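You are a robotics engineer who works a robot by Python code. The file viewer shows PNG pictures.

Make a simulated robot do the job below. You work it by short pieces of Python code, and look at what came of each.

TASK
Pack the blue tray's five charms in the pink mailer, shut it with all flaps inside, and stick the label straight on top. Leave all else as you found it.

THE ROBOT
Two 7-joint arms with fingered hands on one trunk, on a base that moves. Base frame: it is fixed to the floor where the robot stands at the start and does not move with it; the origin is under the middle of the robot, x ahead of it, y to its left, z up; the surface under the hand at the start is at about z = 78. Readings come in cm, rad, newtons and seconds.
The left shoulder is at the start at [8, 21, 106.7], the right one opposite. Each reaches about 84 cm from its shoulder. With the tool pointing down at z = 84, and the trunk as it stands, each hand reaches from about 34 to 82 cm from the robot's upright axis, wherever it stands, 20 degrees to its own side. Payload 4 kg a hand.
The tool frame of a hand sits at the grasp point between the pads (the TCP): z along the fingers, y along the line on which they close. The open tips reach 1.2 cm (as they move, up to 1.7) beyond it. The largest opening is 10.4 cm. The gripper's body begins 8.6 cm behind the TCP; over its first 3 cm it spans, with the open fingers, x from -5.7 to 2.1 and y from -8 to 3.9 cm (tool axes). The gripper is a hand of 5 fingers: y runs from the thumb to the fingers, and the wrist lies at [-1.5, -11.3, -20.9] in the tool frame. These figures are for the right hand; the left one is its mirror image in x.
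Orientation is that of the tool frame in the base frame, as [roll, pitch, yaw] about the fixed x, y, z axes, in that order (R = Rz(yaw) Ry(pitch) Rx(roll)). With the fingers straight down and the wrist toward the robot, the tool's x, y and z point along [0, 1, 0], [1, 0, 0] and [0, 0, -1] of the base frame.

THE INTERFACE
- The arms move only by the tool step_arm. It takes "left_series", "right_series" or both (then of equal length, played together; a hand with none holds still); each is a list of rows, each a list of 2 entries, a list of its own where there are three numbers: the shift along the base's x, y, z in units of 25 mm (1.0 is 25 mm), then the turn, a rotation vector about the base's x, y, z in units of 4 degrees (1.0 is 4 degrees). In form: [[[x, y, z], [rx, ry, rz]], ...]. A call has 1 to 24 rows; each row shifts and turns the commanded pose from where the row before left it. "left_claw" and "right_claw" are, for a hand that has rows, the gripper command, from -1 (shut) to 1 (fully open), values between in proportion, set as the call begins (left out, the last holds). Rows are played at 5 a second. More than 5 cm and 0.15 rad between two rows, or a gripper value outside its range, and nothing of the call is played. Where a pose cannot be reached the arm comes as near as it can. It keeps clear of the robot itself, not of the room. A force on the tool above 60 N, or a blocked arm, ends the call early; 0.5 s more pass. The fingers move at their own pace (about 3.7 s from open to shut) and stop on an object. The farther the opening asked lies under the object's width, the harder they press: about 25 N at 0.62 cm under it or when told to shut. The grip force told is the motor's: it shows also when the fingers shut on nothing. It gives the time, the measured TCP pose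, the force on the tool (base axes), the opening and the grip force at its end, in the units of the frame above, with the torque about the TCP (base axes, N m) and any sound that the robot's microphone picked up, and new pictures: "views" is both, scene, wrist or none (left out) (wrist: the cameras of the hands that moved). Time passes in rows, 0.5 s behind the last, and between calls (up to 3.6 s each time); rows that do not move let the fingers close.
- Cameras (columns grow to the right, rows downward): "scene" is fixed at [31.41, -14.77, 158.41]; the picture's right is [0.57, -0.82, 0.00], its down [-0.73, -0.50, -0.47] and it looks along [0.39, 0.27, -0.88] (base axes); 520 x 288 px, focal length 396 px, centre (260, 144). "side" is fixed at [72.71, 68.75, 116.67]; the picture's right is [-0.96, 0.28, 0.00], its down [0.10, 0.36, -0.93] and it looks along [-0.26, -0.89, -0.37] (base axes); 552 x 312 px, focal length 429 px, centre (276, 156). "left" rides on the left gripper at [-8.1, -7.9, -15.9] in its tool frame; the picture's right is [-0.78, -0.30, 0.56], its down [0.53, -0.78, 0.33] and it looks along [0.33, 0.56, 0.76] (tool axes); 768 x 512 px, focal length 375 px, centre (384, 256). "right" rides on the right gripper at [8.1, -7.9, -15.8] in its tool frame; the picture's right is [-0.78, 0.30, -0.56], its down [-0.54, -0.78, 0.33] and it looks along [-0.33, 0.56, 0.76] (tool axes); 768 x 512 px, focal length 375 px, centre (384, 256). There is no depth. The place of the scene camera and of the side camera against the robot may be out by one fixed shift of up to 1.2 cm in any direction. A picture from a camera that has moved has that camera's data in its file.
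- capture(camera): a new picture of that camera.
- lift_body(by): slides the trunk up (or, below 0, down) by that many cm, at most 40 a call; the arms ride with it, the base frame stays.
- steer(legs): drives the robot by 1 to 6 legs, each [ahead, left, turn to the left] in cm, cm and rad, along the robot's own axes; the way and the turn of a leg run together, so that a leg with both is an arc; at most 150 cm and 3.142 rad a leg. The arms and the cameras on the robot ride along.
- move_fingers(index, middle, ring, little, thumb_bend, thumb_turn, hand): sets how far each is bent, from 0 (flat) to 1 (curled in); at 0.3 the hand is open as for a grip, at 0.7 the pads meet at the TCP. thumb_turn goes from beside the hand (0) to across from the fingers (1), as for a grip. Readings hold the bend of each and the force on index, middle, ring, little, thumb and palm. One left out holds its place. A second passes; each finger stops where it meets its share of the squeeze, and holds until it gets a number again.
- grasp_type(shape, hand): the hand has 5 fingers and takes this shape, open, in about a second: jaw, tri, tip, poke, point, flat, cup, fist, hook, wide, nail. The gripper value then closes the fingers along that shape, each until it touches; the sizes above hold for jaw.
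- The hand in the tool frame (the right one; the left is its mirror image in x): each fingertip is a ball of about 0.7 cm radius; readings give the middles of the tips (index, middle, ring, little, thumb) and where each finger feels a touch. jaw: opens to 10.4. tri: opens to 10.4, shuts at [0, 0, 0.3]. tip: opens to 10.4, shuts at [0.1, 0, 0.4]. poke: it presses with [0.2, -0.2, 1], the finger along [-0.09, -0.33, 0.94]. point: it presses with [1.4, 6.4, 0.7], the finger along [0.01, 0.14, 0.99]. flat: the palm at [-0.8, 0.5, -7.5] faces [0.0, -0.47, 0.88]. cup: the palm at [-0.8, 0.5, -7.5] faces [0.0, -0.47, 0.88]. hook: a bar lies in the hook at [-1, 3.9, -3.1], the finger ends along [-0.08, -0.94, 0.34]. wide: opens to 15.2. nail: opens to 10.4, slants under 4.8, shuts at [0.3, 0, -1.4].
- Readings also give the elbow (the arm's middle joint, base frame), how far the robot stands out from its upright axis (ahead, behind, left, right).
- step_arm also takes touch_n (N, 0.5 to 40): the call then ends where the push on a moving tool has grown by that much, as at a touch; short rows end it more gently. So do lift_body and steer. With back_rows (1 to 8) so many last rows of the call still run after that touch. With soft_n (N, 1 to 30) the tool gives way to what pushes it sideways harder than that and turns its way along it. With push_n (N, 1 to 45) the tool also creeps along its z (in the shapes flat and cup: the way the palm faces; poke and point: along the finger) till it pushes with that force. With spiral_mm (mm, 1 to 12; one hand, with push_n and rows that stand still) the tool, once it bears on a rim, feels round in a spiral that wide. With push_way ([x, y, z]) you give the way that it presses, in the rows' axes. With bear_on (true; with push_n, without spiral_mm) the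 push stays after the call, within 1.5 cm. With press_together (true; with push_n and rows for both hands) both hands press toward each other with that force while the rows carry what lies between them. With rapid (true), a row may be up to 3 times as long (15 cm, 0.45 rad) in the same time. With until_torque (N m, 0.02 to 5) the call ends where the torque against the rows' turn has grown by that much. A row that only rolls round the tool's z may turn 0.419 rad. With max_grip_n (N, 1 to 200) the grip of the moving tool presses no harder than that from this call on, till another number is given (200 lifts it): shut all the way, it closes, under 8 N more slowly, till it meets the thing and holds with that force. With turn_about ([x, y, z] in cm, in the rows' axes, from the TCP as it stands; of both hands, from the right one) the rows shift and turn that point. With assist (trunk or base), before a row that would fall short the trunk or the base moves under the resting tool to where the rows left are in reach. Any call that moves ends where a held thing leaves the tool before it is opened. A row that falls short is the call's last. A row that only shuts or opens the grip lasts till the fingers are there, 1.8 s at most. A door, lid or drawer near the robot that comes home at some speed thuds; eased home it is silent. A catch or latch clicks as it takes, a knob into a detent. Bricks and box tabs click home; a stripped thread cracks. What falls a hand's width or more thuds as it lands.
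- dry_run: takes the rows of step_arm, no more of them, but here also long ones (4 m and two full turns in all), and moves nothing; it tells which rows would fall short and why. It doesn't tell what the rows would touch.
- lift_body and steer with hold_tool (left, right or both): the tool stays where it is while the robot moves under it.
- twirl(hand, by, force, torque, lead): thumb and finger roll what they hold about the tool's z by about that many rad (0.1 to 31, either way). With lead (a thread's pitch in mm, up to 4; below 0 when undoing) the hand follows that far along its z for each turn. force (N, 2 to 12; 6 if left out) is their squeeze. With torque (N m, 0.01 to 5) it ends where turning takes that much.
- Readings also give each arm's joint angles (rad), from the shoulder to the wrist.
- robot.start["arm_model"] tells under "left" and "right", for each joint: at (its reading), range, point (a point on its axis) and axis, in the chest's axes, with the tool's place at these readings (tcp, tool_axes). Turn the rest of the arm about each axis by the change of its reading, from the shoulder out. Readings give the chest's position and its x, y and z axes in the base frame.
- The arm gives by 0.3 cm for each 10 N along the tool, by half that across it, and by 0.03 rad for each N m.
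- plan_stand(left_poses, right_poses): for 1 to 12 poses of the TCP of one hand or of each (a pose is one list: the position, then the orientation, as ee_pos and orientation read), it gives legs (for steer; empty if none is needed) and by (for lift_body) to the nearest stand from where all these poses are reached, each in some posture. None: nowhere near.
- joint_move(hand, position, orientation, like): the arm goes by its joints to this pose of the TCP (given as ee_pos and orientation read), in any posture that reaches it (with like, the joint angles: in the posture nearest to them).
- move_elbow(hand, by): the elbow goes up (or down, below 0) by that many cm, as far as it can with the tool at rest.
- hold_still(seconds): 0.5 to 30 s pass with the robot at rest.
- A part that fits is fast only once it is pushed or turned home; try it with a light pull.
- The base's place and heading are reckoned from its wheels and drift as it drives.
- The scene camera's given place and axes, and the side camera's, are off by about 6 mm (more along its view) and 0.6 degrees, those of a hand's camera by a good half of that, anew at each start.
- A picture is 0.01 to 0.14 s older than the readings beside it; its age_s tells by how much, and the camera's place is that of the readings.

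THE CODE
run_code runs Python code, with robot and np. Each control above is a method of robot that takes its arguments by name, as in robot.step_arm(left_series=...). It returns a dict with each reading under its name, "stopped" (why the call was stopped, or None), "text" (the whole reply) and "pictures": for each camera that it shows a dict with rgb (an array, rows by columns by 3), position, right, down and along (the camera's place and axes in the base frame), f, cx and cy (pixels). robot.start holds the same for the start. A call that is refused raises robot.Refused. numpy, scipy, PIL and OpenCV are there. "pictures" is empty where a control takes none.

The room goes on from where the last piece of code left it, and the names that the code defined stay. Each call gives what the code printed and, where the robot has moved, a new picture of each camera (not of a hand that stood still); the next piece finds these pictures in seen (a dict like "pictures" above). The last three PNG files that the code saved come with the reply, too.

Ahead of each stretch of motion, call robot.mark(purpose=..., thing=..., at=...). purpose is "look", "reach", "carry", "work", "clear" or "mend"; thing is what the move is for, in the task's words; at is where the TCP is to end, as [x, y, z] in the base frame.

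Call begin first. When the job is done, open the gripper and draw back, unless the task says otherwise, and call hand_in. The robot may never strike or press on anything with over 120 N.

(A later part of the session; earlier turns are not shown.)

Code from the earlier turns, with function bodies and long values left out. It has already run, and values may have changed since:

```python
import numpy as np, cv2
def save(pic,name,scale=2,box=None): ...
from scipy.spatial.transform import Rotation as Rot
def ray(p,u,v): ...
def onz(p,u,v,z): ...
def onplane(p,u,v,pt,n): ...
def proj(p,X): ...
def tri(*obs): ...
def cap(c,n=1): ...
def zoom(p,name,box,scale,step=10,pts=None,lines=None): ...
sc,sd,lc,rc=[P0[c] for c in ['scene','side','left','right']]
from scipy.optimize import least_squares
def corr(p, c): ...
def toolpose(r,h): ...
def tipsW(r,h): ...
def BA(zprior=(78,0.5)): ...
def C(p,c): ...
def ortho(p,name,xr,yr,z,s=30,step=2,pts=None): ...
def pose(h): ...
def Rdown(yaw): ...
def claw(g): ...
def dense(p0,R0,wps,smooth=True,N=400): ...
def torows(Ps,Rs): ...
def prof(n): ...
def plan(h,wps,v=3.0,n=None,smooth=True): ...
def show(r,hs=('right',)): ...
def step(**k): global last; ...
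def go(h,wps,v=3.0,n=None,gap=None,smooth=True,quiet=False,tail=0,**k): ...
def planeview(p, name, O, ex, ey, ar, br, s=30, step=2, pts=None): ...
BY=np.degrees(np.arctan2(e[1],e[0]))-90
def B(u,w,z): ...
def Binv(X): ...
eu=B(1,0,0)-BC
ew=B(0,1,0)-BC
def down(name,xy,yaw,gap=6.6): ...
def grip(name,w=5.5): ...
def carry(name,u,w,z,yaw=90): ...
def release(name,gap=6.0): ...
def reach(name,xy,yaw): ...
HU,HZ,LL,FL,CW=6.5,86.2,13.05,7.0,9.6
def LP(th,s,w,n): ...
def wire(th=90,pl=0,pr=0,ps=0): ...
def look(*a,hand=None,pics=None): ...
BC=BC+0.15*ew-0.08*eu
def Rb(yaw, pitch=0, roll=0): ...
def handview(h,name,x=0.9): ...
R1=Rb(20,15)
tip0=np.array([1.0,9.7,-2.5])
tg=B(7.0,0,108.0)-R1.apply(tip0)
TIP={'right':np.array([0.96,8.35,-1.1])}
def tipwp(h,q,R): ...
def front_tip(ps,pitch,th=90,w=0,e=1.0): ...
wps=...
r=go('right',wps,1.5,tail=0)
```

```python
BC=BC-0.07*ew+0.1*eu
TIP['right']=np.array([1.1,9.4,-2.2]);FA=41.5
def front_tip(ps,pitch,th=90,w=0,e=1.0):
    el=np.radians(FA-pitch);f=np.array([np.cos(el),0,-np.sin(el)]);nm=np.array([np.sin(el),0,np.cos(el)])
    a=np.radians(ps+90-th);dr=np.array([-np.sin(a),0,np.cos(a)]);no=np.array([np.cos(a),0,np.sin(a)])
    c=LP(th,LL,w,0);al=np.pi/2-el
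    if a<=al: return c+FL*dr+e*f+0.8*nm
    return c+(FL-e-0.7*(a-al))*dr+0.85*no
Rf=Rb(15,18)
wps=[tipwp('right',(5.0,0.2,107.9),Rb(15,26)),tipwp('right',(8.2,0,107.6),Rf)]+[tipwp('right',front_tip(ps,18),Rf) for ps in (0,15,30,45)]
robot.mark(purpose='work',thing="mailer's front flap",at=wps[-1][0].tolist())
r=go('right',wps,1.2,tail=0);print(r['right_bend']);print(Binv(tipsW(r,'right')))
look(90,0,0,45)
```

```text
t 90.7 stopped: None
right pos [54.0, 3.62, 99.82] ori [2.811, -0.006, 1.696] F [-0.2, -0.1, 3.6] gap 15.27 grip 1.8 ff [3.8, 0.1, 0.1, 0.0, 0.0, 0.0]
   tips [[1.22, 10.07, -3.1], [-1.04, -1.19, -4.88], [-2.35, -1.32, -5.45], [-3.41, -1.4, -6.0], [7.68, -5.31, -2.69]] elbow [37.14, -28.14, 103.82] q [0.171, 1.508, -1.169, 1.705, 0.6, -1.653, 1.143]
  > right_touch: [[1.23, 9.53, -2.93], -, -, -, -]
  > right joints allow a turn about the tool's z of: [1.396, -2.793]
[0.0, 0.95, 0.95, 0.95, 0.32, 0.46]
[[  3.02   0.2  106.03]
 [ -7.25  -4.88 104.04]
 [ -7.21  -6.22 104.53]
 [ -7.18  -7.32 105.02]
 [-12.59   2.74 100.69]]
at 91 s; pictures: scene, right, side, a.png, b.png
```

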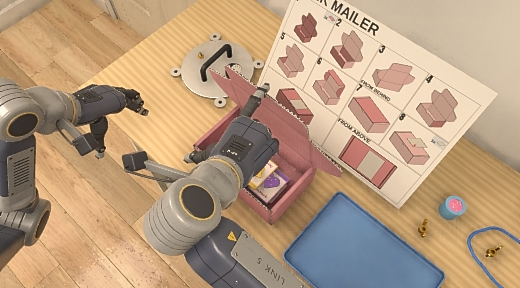

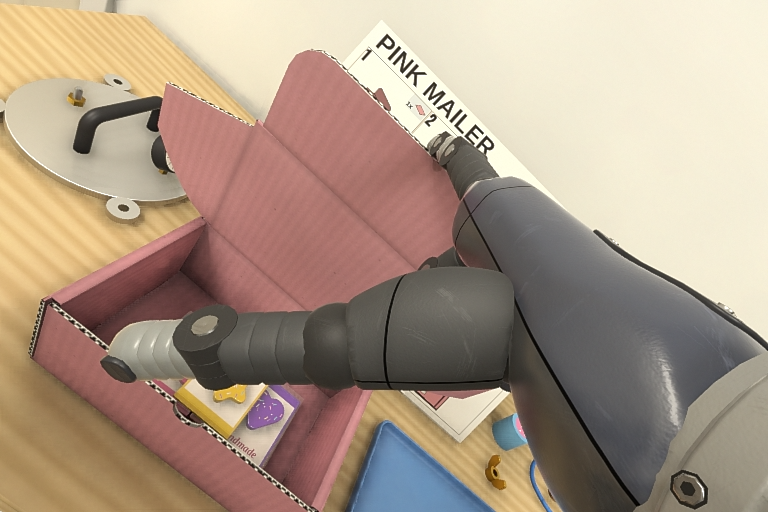

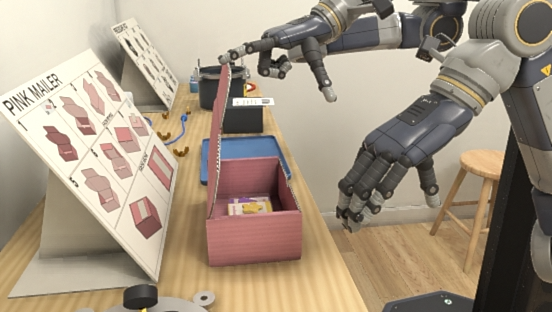

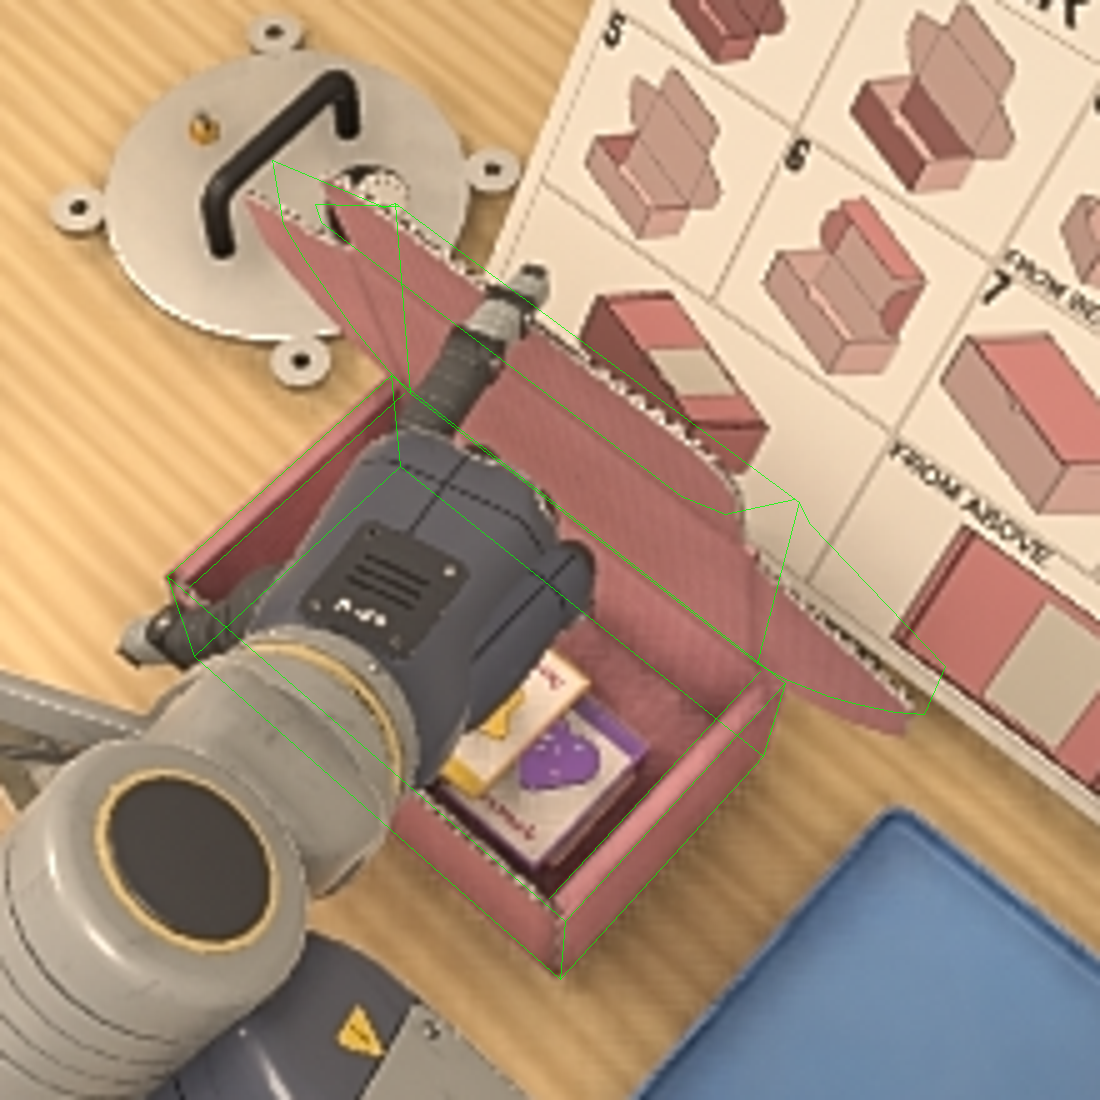

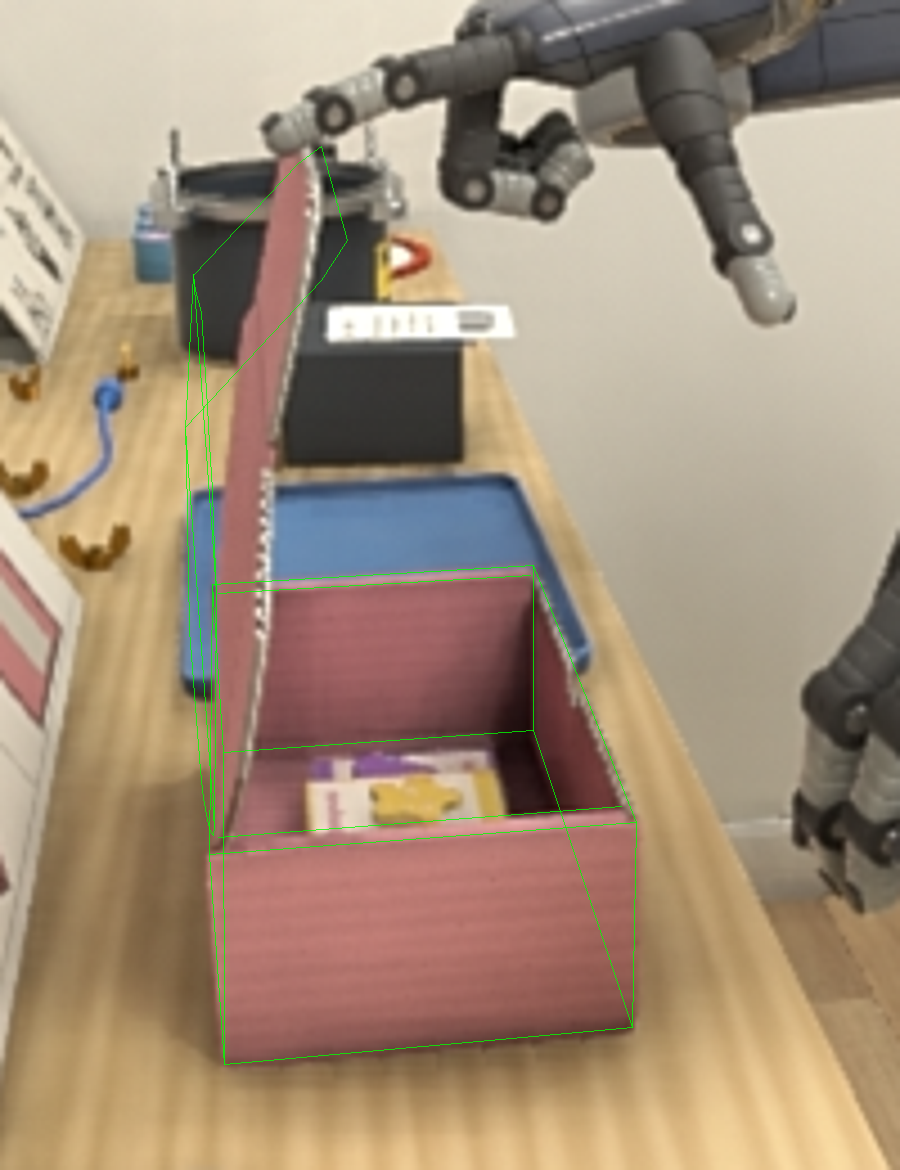

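```python
last=robot.hold_still(seconds=0.6);show(last)
print(Rot.from_euler('z',-BY,degrees=True).apply(last['right_mean force']))
look(78.5,0,0,2,hand='right')
```

```text
t 91.3 stopped: None
right pos [53.98, 3.62, 99.8] ori [2.812, -0.006, 1.697] F [1.0, 0.3, 4.1] gap 15.33 grip 1.5 ff [3.4, 0.0, 0.0, 0.0, 0.0, 0.1]
   tips [[1.22, 10.09, -3.18], [-1.04, -1.19, -4.88], [-2.35, -1.32, -5.45], [-3.41, -1.4, -6.0], [8.02, -5.32, -2.89]] elbow [37.14, -28.14, 103.82] q [0.171, 1.508, -1.169, 1.705, 0.602, -1.653, 1.141]
  > left_mean force: [0.02, -0.08, -0.15]
  > right_mean force: [-0.07, -0.57, 3.59]
  > right_touch: [[1.24, 9.59, -3.14], -, -, -, -]
[ 0.01 -0.57  3.59]
at 91 s; pictures: scene, side, a.png, b.png, c.png
```

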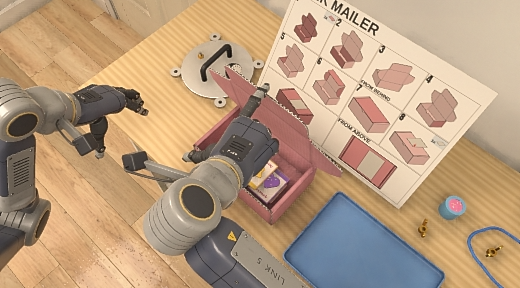

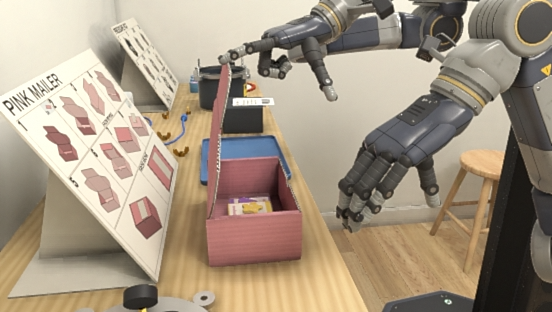

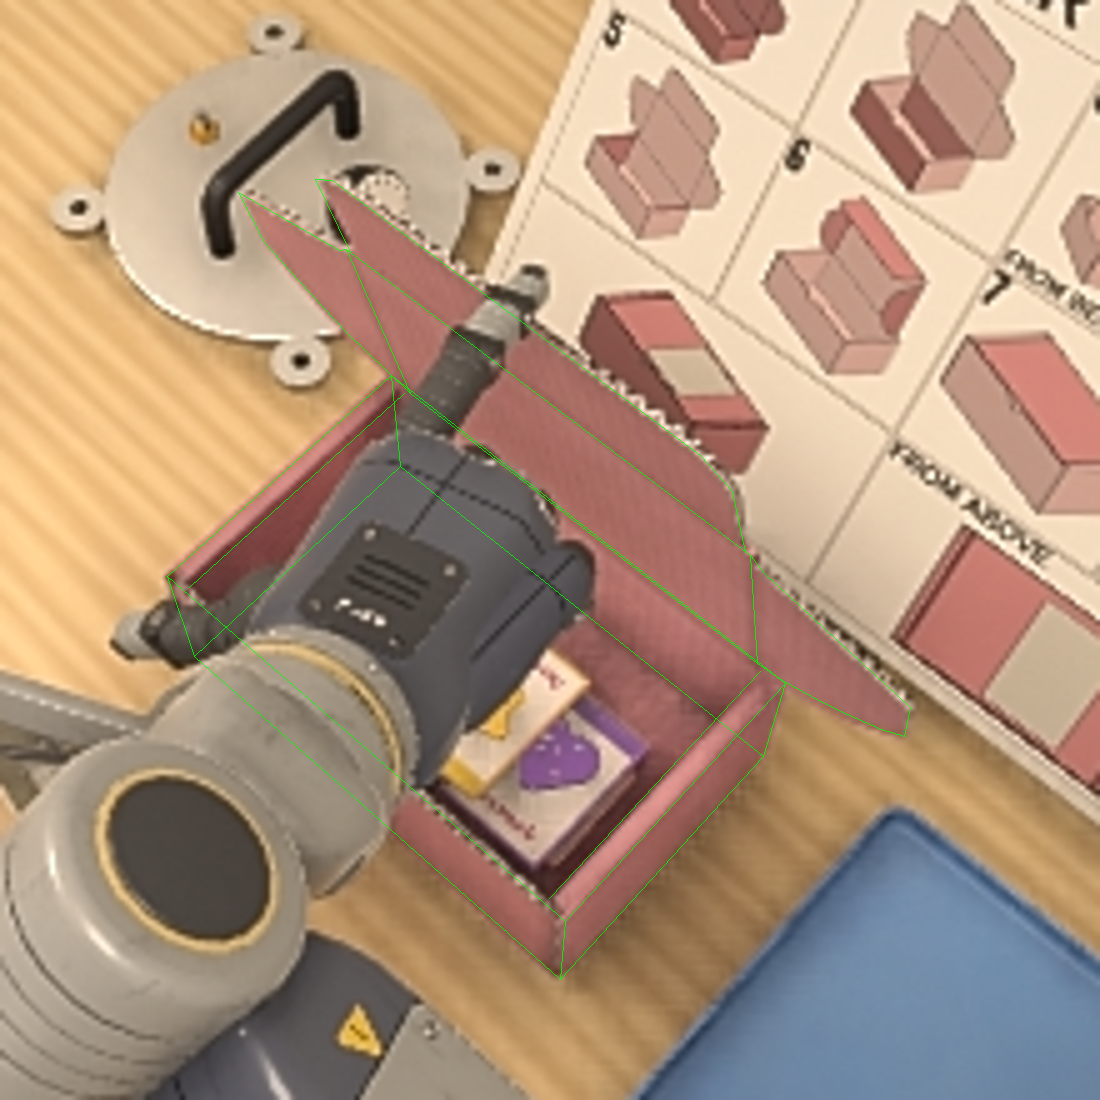

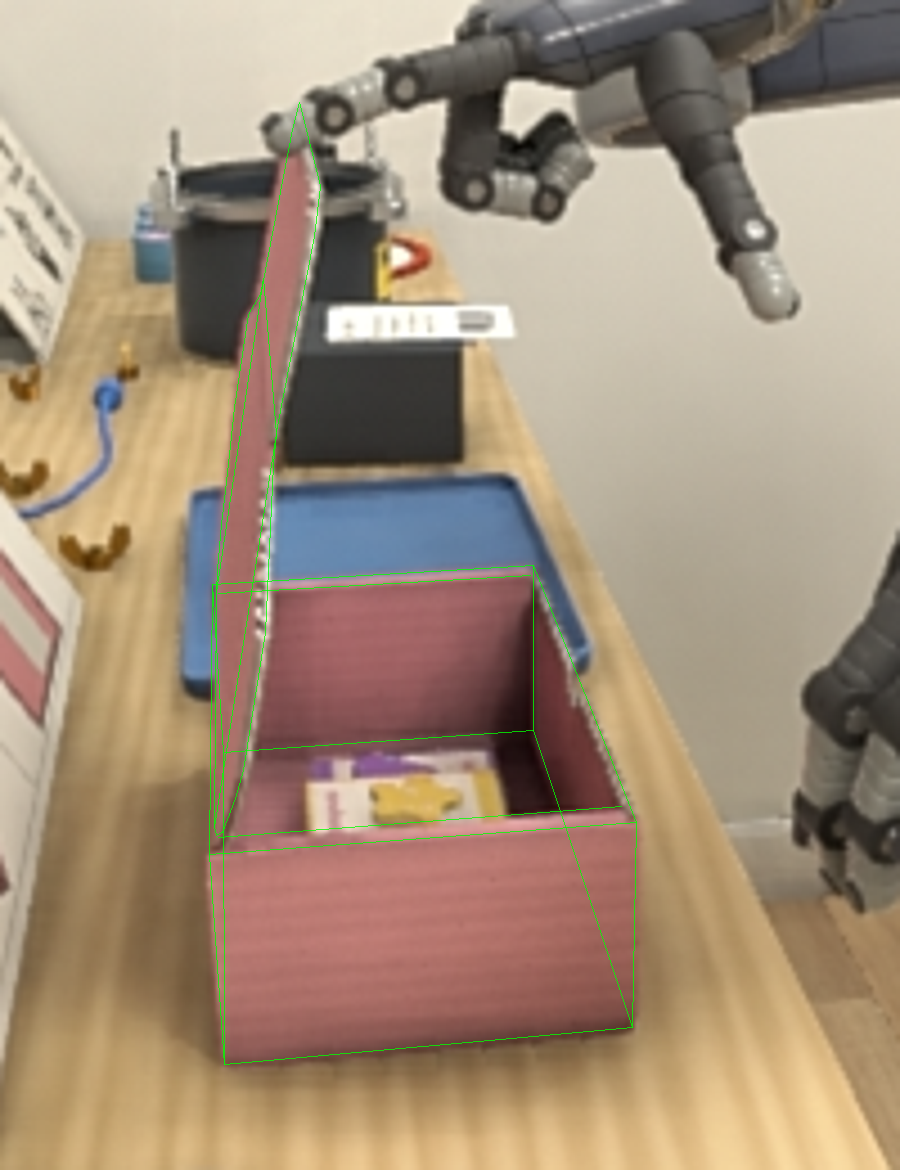

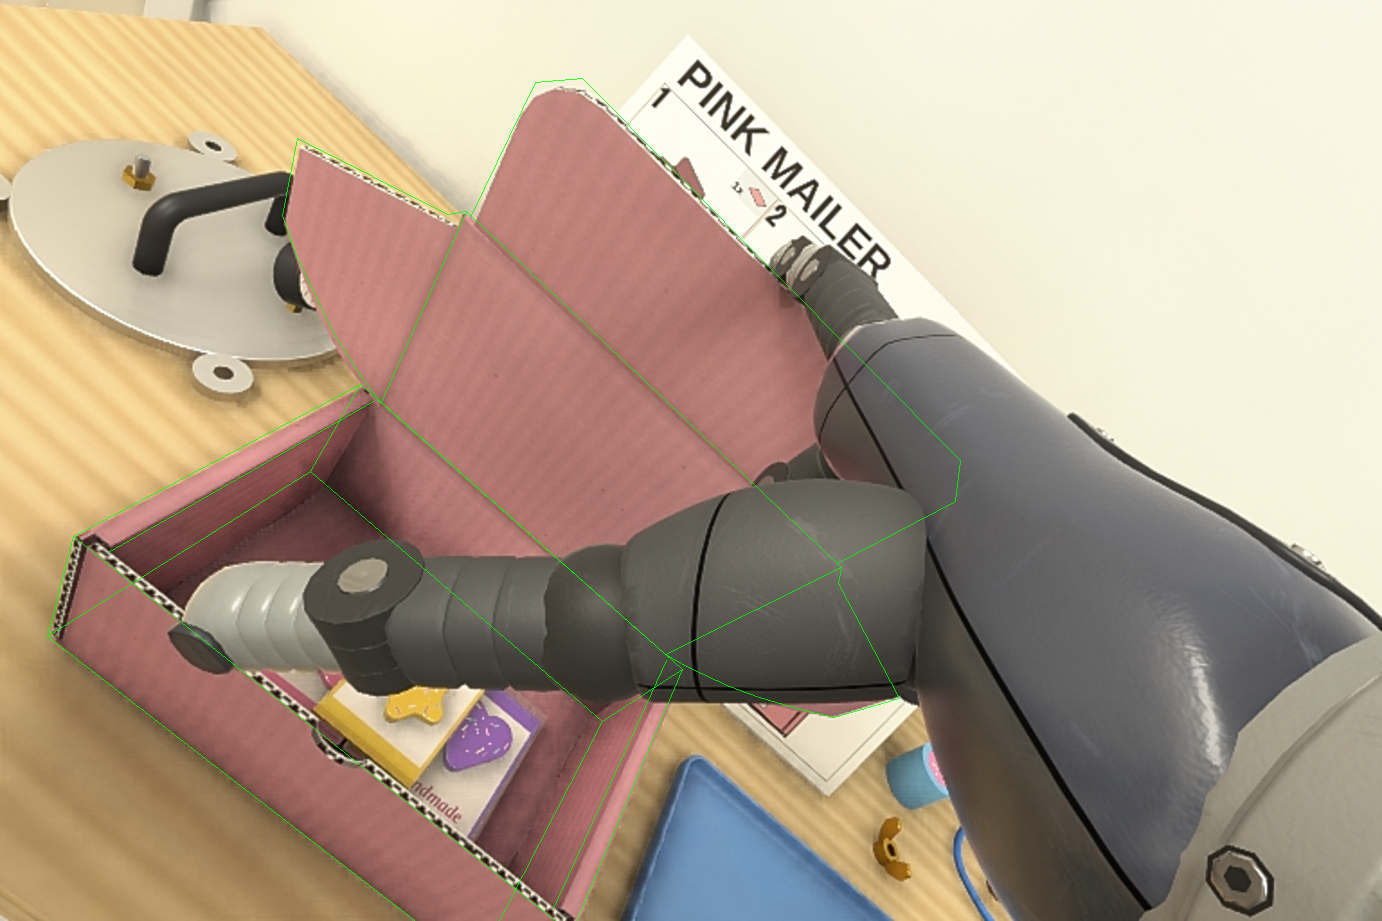

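```python
robot.mark(purpose='reach',thing="mailer's left flap",at=B(2,21,90).tolist())
last=robot.grasp_type(shape='point',hand='left');show(last,('left','right'));print(last['left_bend'])
handview('left','a.png',-1.4)
```

```text
t 92.9 stopped: None
left pos [46.86, 28.94, 91.42] ori [-3.14, 0.003, 1.569] F [-0.7, 0.0, 0.0] gap 0.0 grip 0.0 ff [0.1, 0.0, 0.0, 0.0, 0.0, 0.0]
   tips [[-1.34, 6.73, -0.11], [0.97, -0.83, -5.1], [2.5, -1.07, -5.99], [3.52, -1.07, -6.04], [-1.8, 3.34, -2.68]] elbow [23.42, 35.82, 85.58] q [0.728, 0.846, -0.471, 1.986, 0.576, -2.012, 0.169]
right pos [53.98, 3.62, 99.8] ori [2.812, -0.006, 1.697] F [0.4, 0.3, 4.3] gap 15.39 grip 1.9 ff [3.5, 0.1, 0.0, 0.1, 0.1, 0.0]
   tips [[1.22, 10.09, -3.18], [-1.04, -1.19, -4.88], [-2.35, -1.32, -5.45], [-3.41, -1.4, -6.0], [8.93, -4.96, -3.86]] elbow [37.14, -28.14, 103.82] q [0.171, 1.508, -1.168, 1.703, 0.602, -1.655, 1.141]
  > right_touch: [[1.13, 9.51, -3.1], -, -, -, -]
[0.24, 0.96, 0.98, 0.95, 0.99, 0.58]
at 93 s; pictures: scene, left, side, a.png
```

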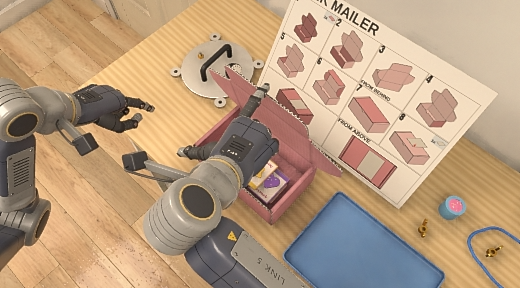

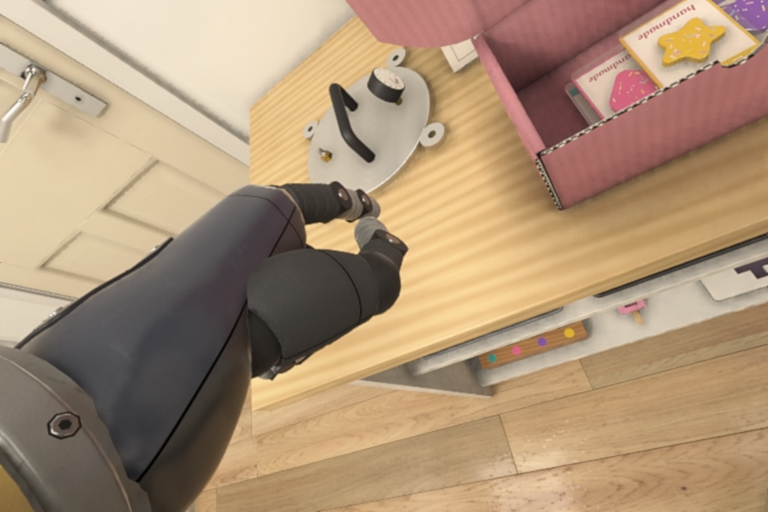

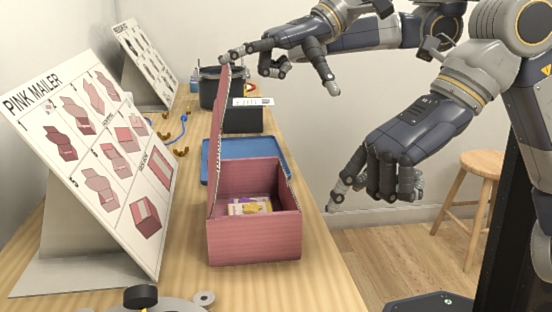

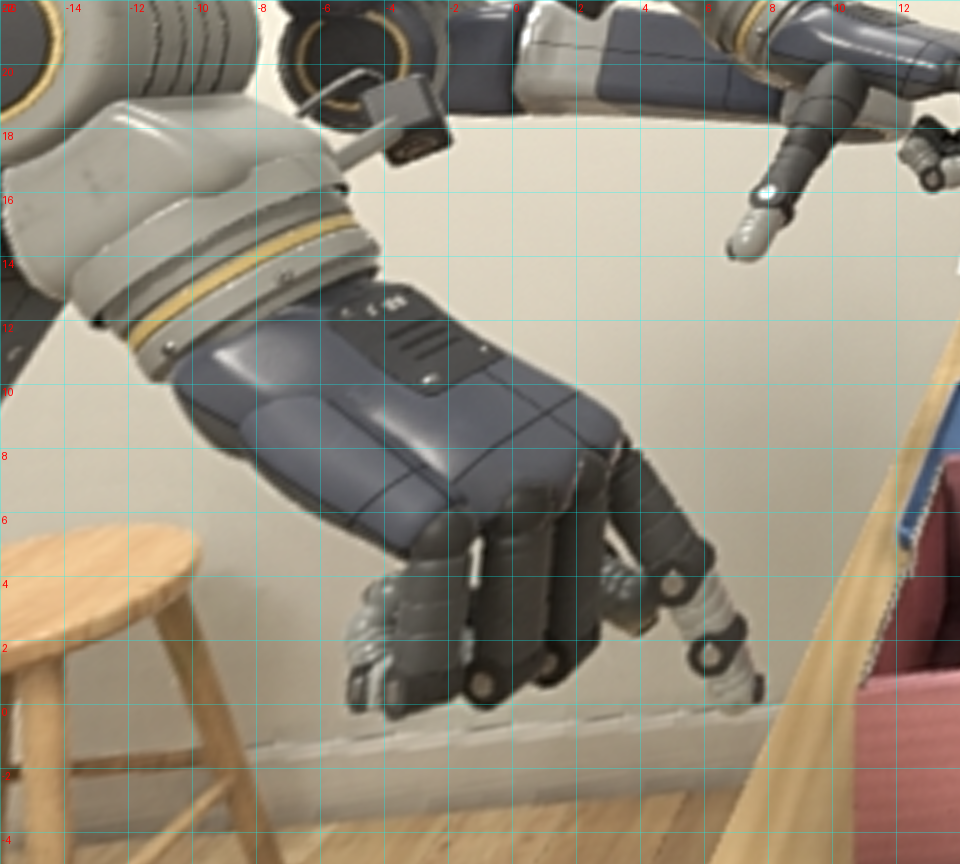

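```python
TIP['left']=np.array([-1.35,6.75,-0.1]);FDIR={'left':np.array([0,0.42,0.907]),'right':np.array([0,0.75,0.66])}
def toB(v): return Rot.from_euler('z',-BY,degrees=True).apply(v)
def side_tip(h,ph,th,R,s=8.0,e=1.5,off=0):
    sg=1 if h=='left' else -1
    o=np.array([0,sg,0.]);n=LP(th,0,0,1)-LP(th,0,0,0);f=toB(R.apply(FDIR[h]))
    al=np.arctan2(-f@n,-f@o);m=np.hypot(f@n,f@o);a=np.radians(ph)
    dr=o*np.cos(a)+n*np.sin(a);no=lambda a:o*np.sin(a)-n*np.cos(a)
    c=LP(th,s,sg*CW,0)
    if a<=al: return c+7*dr+e*f+(0.85+off)*no(al)
    fs=f-(f@n)*n-(f@o)*o
    return c+e*fs+(7-e*m-0.5*(a-al))*dr+(0.85+off)*no(a)
RLf=Rb(-55,35)
wps=[tipwp('left',(2.0,20.5,94.5),Rb(-42,27)),tipwp('left',(6.9,17.8,93.8),RLf),tipwp('left',side_tip('left',-3,78.5,RLf),RLf)]
arc=[tipwp('left',side_tip('left',ph,78.5,RLf),RLf) for ph in (15,30,45,60)]
print([side_tip('left',ph,78.5,RLf) for ph in (-3,30,60,90,120)])
rows=plan('left',wps+arc,3);print(len(rows));print(robot.dry_run(left_series=rows)['text'])
```

```text
[array([ 6.74, 15.94, 93.51]), array([ 2.97, 15.03, 92.74]), array([ 0.82, 13.09, 92.3 ]), array([-0.07, 10.45, 92.12]), array([ 0.43,  7.84, 92.22])]
20
every row is in reach
left fingertips at the last pose, as now bent (base frame): [[61.7, 18.8, 92.4], [59.7, 27.9, 92.2], [60.7, 29.2, 92.8], [61.7, 29.8, 92.7], [59.4, 22.4, 92.5]]
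at 93 s; pictures: scene, side
```

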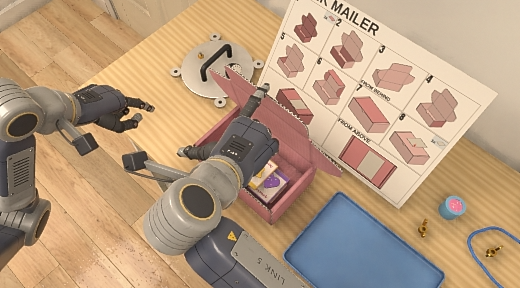

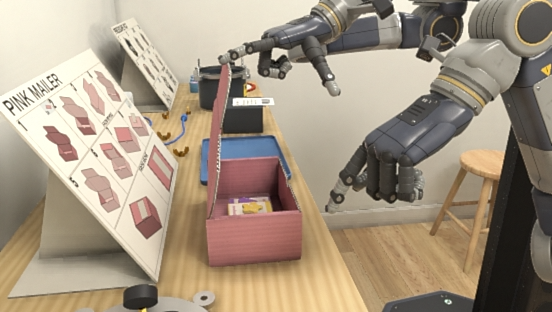

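```python
robot.mark(purpose='reach',thing="mailer's left flap",at=wps[-1][0].tolist())
r=go('left',wps,3,quiet=True);print(r['left_finger forces'],Binv(tipsW(r,'left'))[0])
robot.mark(purpose='work',thing="mailer's left flap",at=arc[-2][0].tolist())
r=go('left',arc[:-1],1.0,quiet=True);show(r,('left','right'))
look(78.5,45,0,2)
```

```text
[0.2, 0.0, 0.0, 0.1, 0.0, 0.1] [ 6.35 15.9  93.31]
t 99.6 stopped: None
left pos [61.7, 25.48, 88.5] ori [2.525, 0.001, 0.476] F [1.6, 1.3, 0.3] gap 9.62 grip 0.0 ff [2.0, 0.1, 0.1, 0.0, 0.1, 0.0]
   tips [[-1.26, 6.26, 0.11], [1.04, -0.73, -5.69], [2.36, -0.96, -6.21], [3.8, -0.95, -6.66], [-1.73, 3.02, -2.68]] elbow [27.02, 34.24, 87.88] q [0.593, 0.962, -0.222, 0.948, 1.447, -1.6, -1.246]
right pos [54.06, 3.66, 99.86] ori [2.806, -0.005, 1.698] F [-1.7, -0.2, 6.4] gap 15.33 grip 3.3 ff [6.0, 0.1, 0.0, 0.0, 0.0, 0.1]
   tips [[1.18, 10.0, -2.93], [-1.04, -1.19, -4.88], [-2.35, -1.32, -5.45], [-3.41, -1.4, -6.0], [10.77, -2.84, -8.0]] elbow [37.18, -27.64, 104.2] q [0.171, 1.51, -1.168, 1.709, 0.599, -1.653, 1.141]
  > left_touch: [[-1.99, 5.68, -2.19], -, -, -, -]
  > right_touch: [[1.11, 8.51, -3.29], -, -, -, -]
  > left joints allow a turn about the tool's z of: [0.873, -2.618]
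at 100 s; pictures: scene, left, side, a.png, b.png
```

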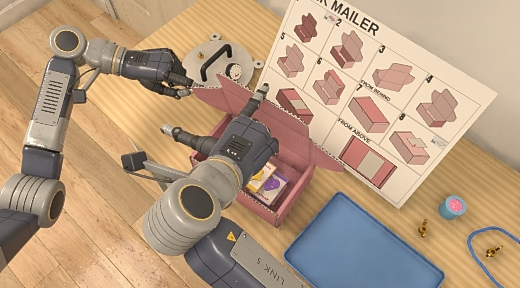

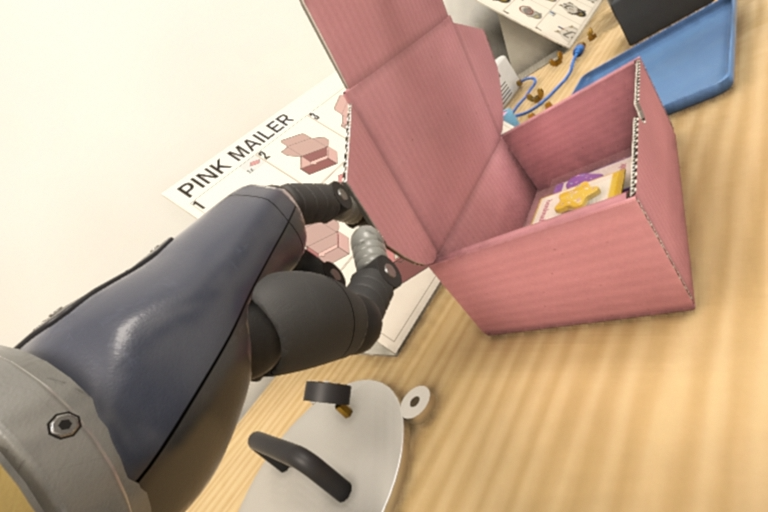

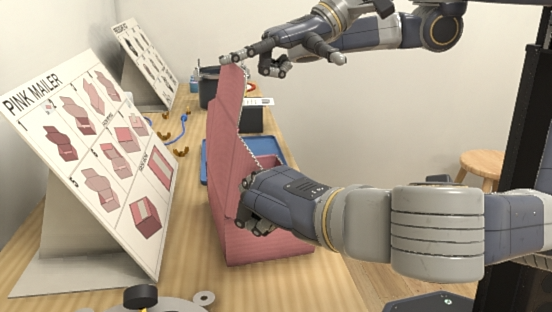

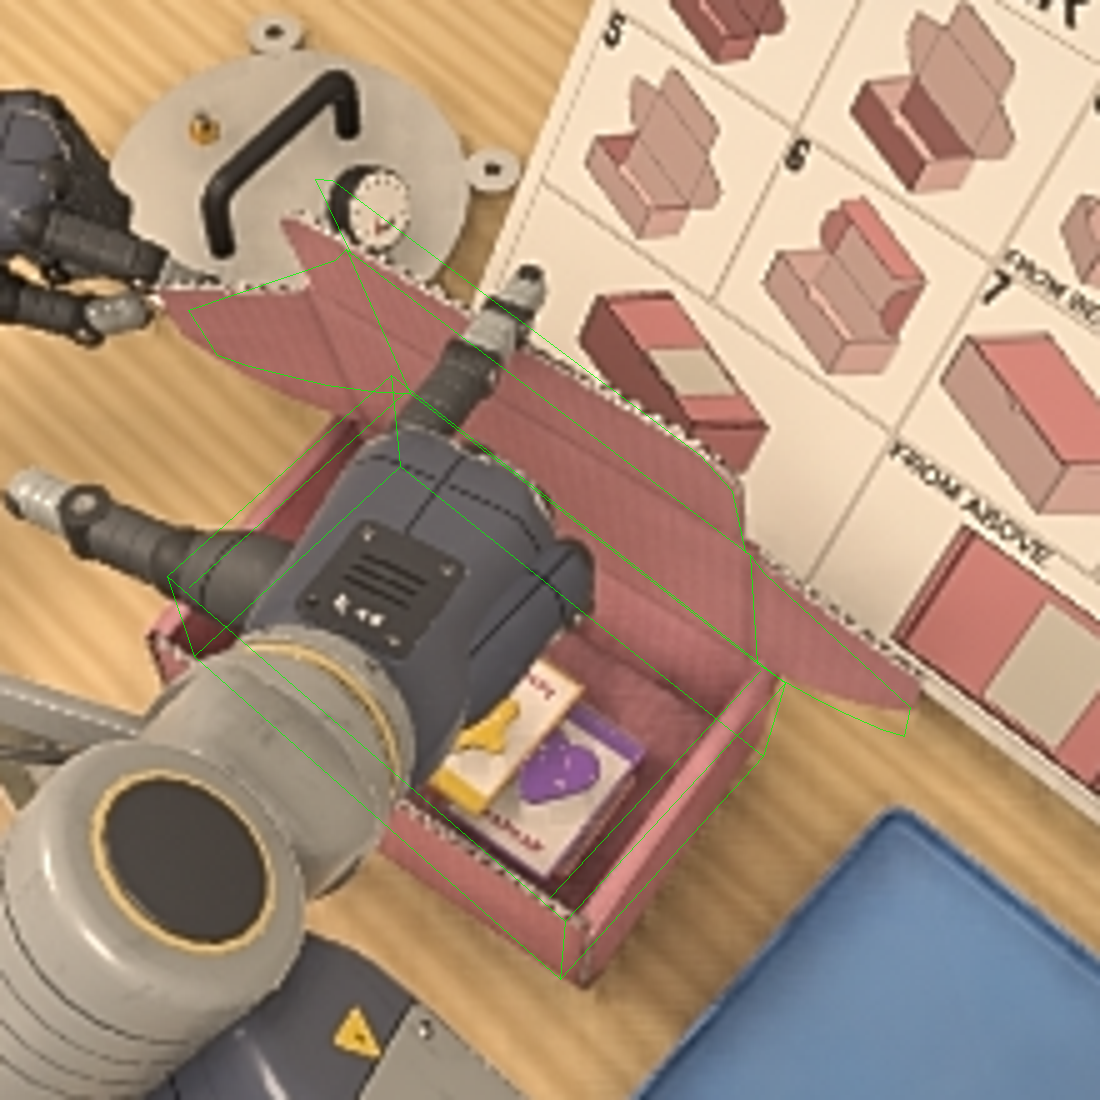

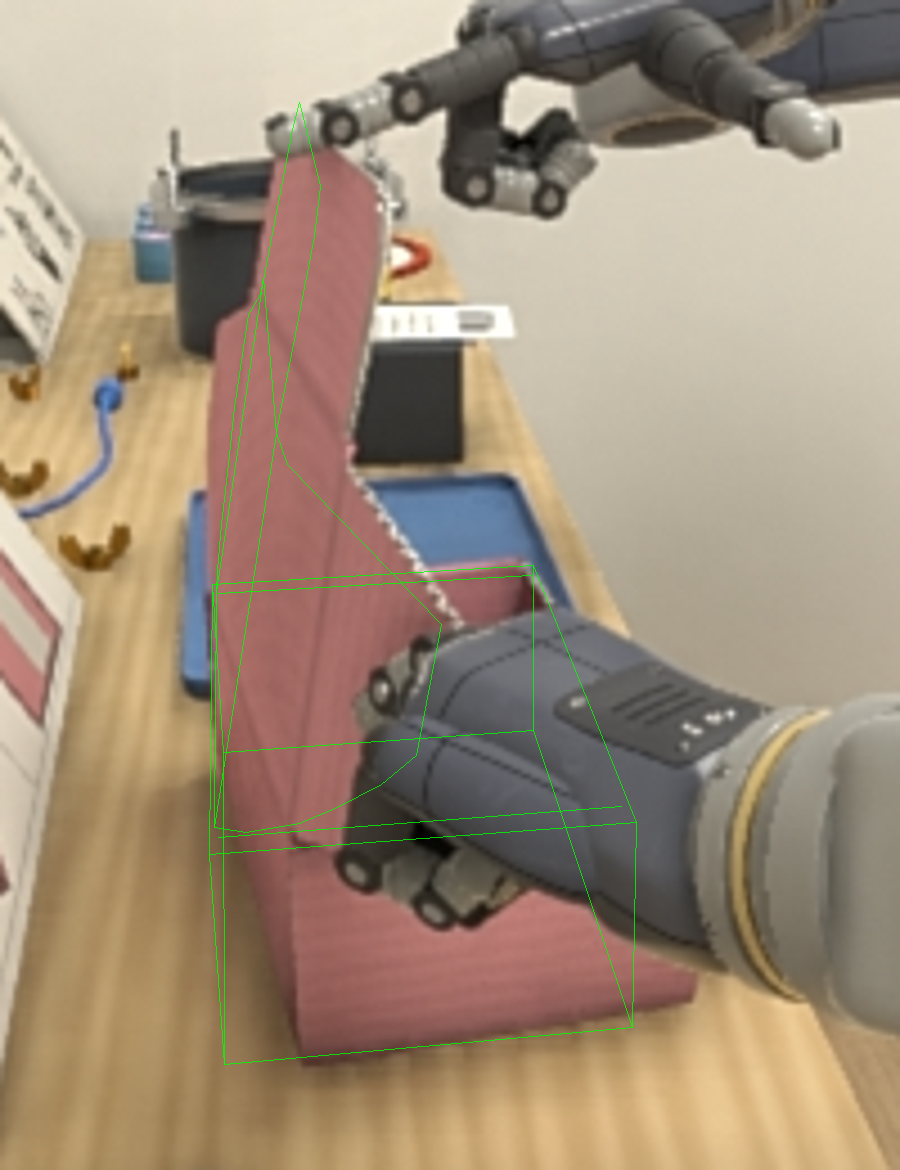

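```python
ST=dict(th=78.5,pl=25.,pr=0.,ps=2.)
def mp(name,th,pl,pr,ps):
    if name[0] in 'FB' and len(name)==3: return np.array([-6.68 if name[0]=='F' else 6.68,10.95 if name[1]=='L' else -10.95,86.0 if name[2]=='T' else 78.3])
    sg=1 if name[-1]=='L' else -1;f=np.radians(pl if sg>0 else pr);k=name[:-1]
    if k=='lid': return LP(th,LL,sg*CW,0)
    if k in('ft','fb'): return LP(th,9.7 if k=='ft' else 5.6,sg*(CW+7*np.cos(f)),7*np.sin(f))
    g=np.radians(ps)
    if k=='ff': return LP(th,LL+6.5*np.cos(g),sg*8.65,6.5*np.sin(g))
def fit(obs,free=('th','pl','pr','ps')):
    global BC,BY,eu,ew
    def res(x):
        st=dict(ST);st.update(zip(free,x[3:]));R=Rot.from_euler('z',x[2],degrees=True);r=[]
        for p,o in obs:
            for k,uv in o.items():
                X=np.r_[x[:2],0]+R.apply(mp(k,**st));dist=np.linalg.norm(X-p['position'])
                r+=list((proj(p,X)-uv)*dist/p['f'])
        return np.array(r+[0.001*(x[3+i]-ST[k]) for i,k in enumerate(free)])
    s=least_squares(res,np.r_[BC[:2],BY,[ST[k] for k in free]],loss='soft_l1',f_scale=0.2)
    x=s.x;BC=np.r_[x[:2],0];BY=x[2];ST.update(zip(free,x[3:]));eu=B(1,0,0)-BC;ew=B(0,1,0)-BC
    print('BC',BC,'BY',round(BY,1),{k:round(float(v),1) for k,v in ST.items()},'rms',round(np.sqrt(np.mean(s.fun**2)),2),'max',round(np.abs(s.fun).max(),2))
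SC=C(sc,'scene');SD=C(sd,'side')
A_=lambda o:{k:(v[0]/5+160,v[1]/5+30) for k,v in o.items()}
B_=lambda o:{k:(v[0]/4.5+160,v[1]/4.5+30) for k,v in o.items()}
fit([(SC,A_(dict(FRB=(587,988),FRT=(590,928),BRT=(785,678),FLT=(146,640),ftR=(922,682),fbR=(912,710),ftL=(155,295),lidL=(308,288)))),
(SD,B_(dict(BLB=(302,1065),BLT=(295,848),FLB=(694,1000),lidL=(353,450),ffL=(381,190)))),
(C(seen['left'],'left'),dict(FLT=(632,197),FLB=(694,308),BLB=(488,335),BLT=(431,265),FRT=(640,58),lidL=(346,92),lidR=(453,24)))])
look(*ST.values(),hand='left')
p,R=pose('left');print(Binv(p+R.apply(last['left_touch'][0])) if isinstance(last['left_touch'],list) else last['left_touch'],Binv(p+R.apply(TIP['left'])),side_tip('left',ST['pl'],ST['th'],R,e=2.3))
```

```text
BC [58.1   5.87  0.  ] BY -0.9 {'th': 79.1, 'pl': 21.1, 'pr': -1.2, 'ps': -0.2} rms 0.28 max 1.32
[ 3.13 15.76 93.57] [ 4.68 14.23 92.49] [ 4.22 14.69 92.58]
at 100 s; pictures: a.png, b.png, c.png
```

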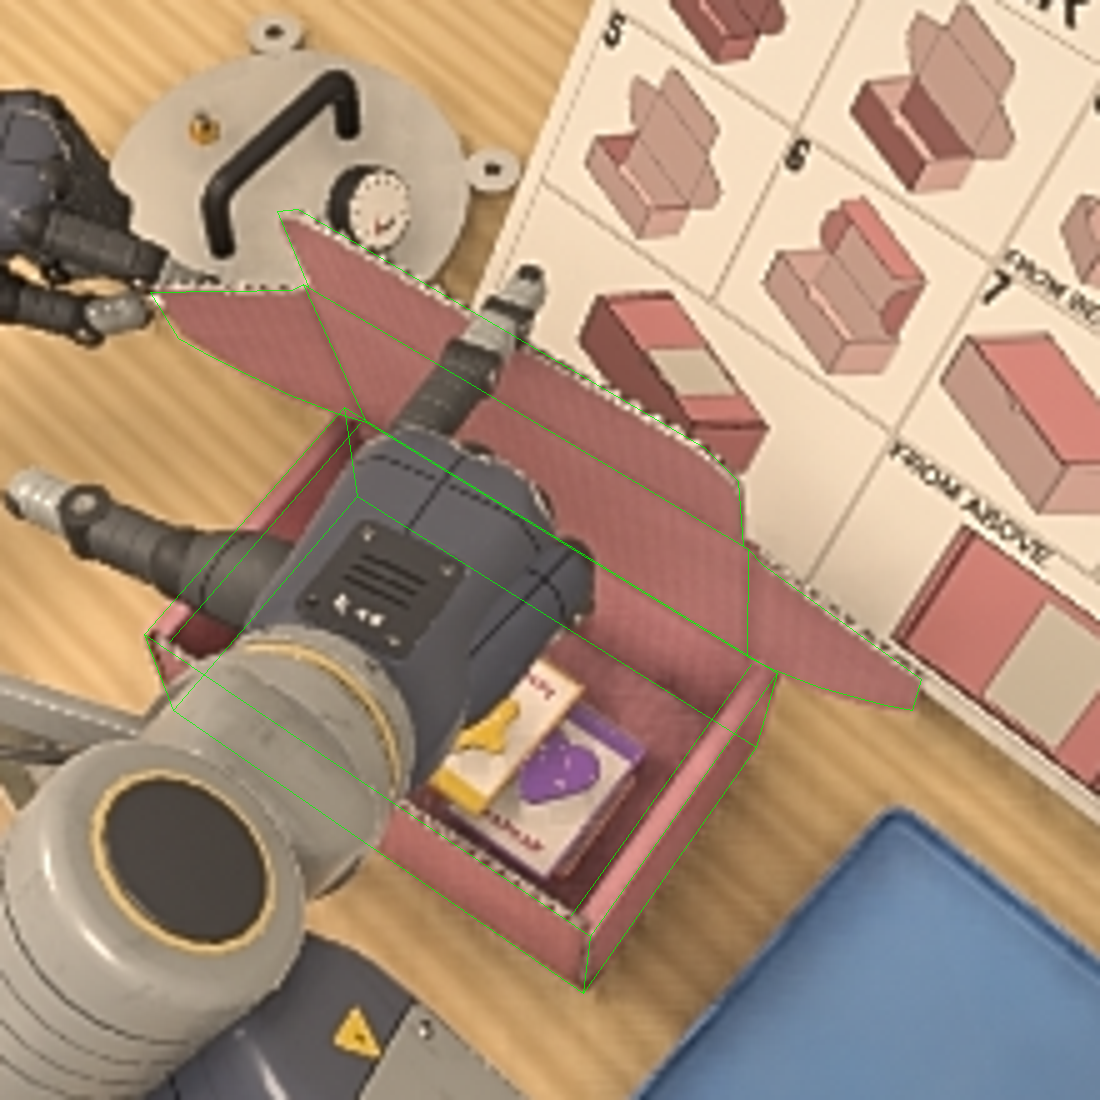

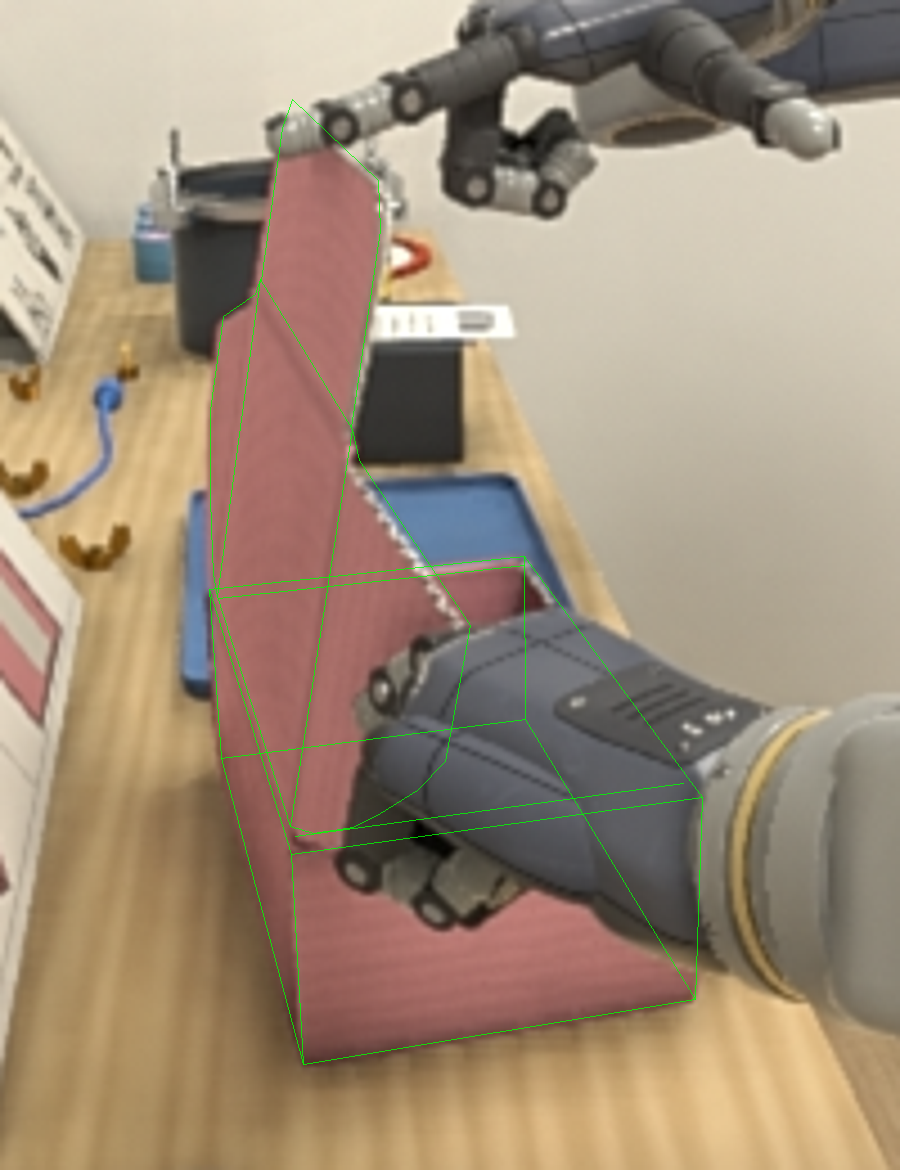

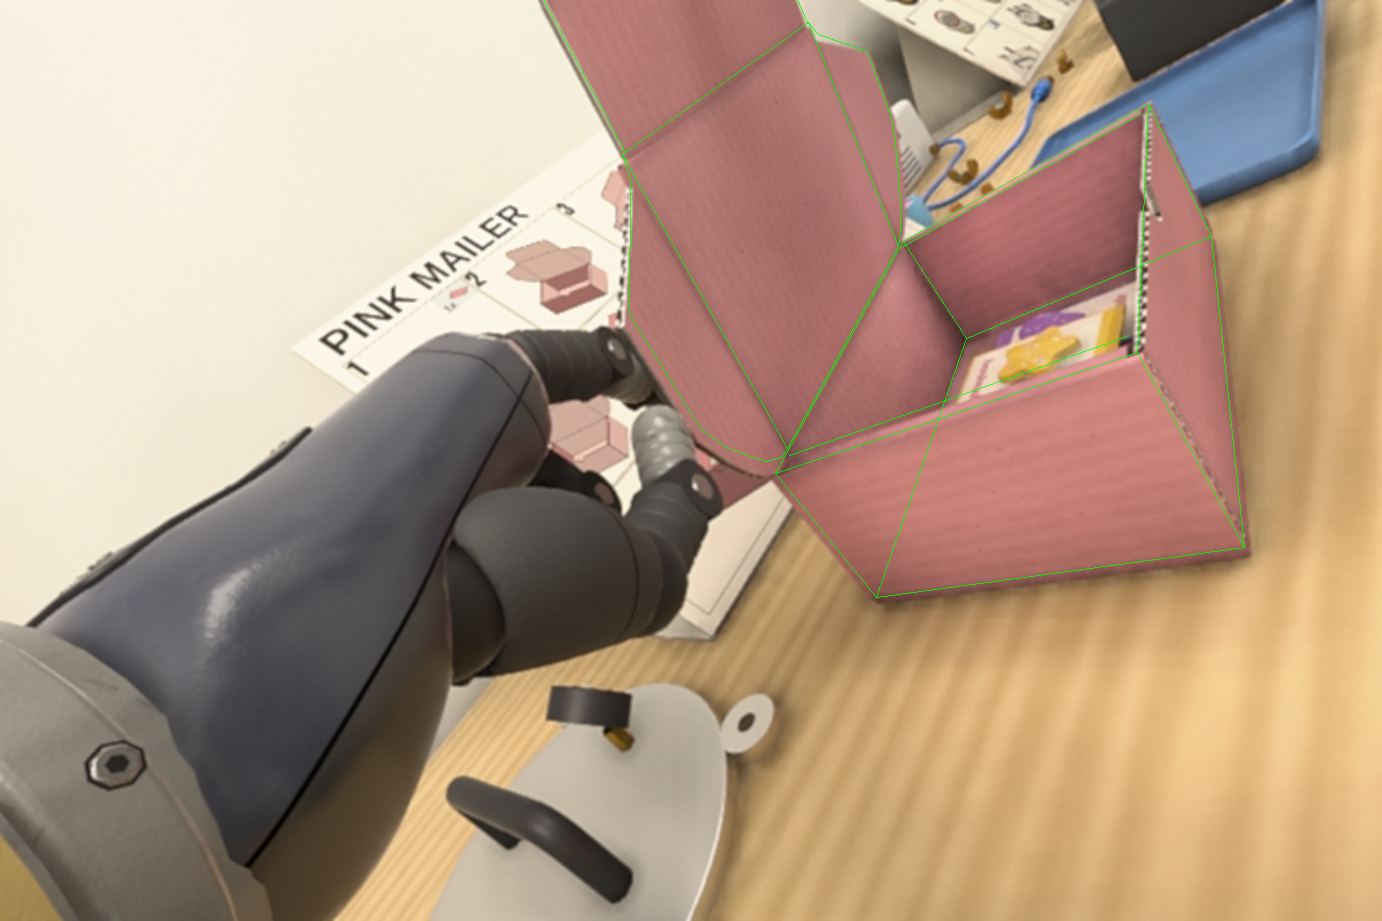

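```python
arc=[]
for ph,yw in((38,-57),(52,-52),(66,-48),(80,-47),(92,-48)):
    Rr=Rb(yw,35);arc.append(tipwp('left',side_tip('left',ph,ST['th'],Rr,e=2.3,off=-0.3),Rr))
robot.mark(purpose='work',thing="mailer's left flap",at=arc[-1][0].tolist())
r=go('left',arc,1.1,quiet=True,tail=2);show(r,('left','right'))
look(ST['th'],92,0,0,hand='left')
```

```text
t 102.2 stopped: None
left pos [56.17, 20.93, 87.89] ori [2.526, -0.003, 0.719] F [-0.4, 2.5, 0.6] gap 0.0 grip 0.0 ff [1.0, 0.1, 0.1, 0.0, 2.5, 0.1]
   tips [[-1.47, 6.15, 0.03], [1.04, -0.73, -5.69], [2.36, -0.96, -6.21], [3.8, -0.95, -6.66], [-1.72, 3.11, -2.69]] elbow [20.15, 30.12, 80.68] q [0.62, 0.595, -0.237, 1.567, 1.257, -1.433, -0.909]
right pos [54.1, 3.51, 99.57] ori [2.821, -0.005, 1.697] F [0.6, -1.1, 2.0] gap 15.43 grip 1.7 ff [2.3, 0.0, 0.0, 0.0, 0.0, 0.0]
   tips [[1.16, 10.2, -3.18], [-1.04, -1.19, -4.88], [-2.35, -1.32, -5.45], [-3.41, -1.4, -6.0], [10.77, -2.84, -8.0]] elbow [37.12, -27.56, 103.93] q [0.169, 1.508, -1.168, 1.7, 0.607, -1.656, 1.14]
  > left_mean force: [0.03, 2.45, 0.5]
  > left_touch: [[-1.99, 6.11, -0.02], -, -, -, [-1.92, 3.69, -2.02]]
  > right_mean force: [0.51, -0.39, 2.17]
  > right_touch: [[1.16, 8.03, -4.04], -, -, -, -]
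  > left joints allow a turn about the tool's z of: [2.443, -2.269]
at 102 s; pictures: scene, left, side, a.png, b.png, c.png
```

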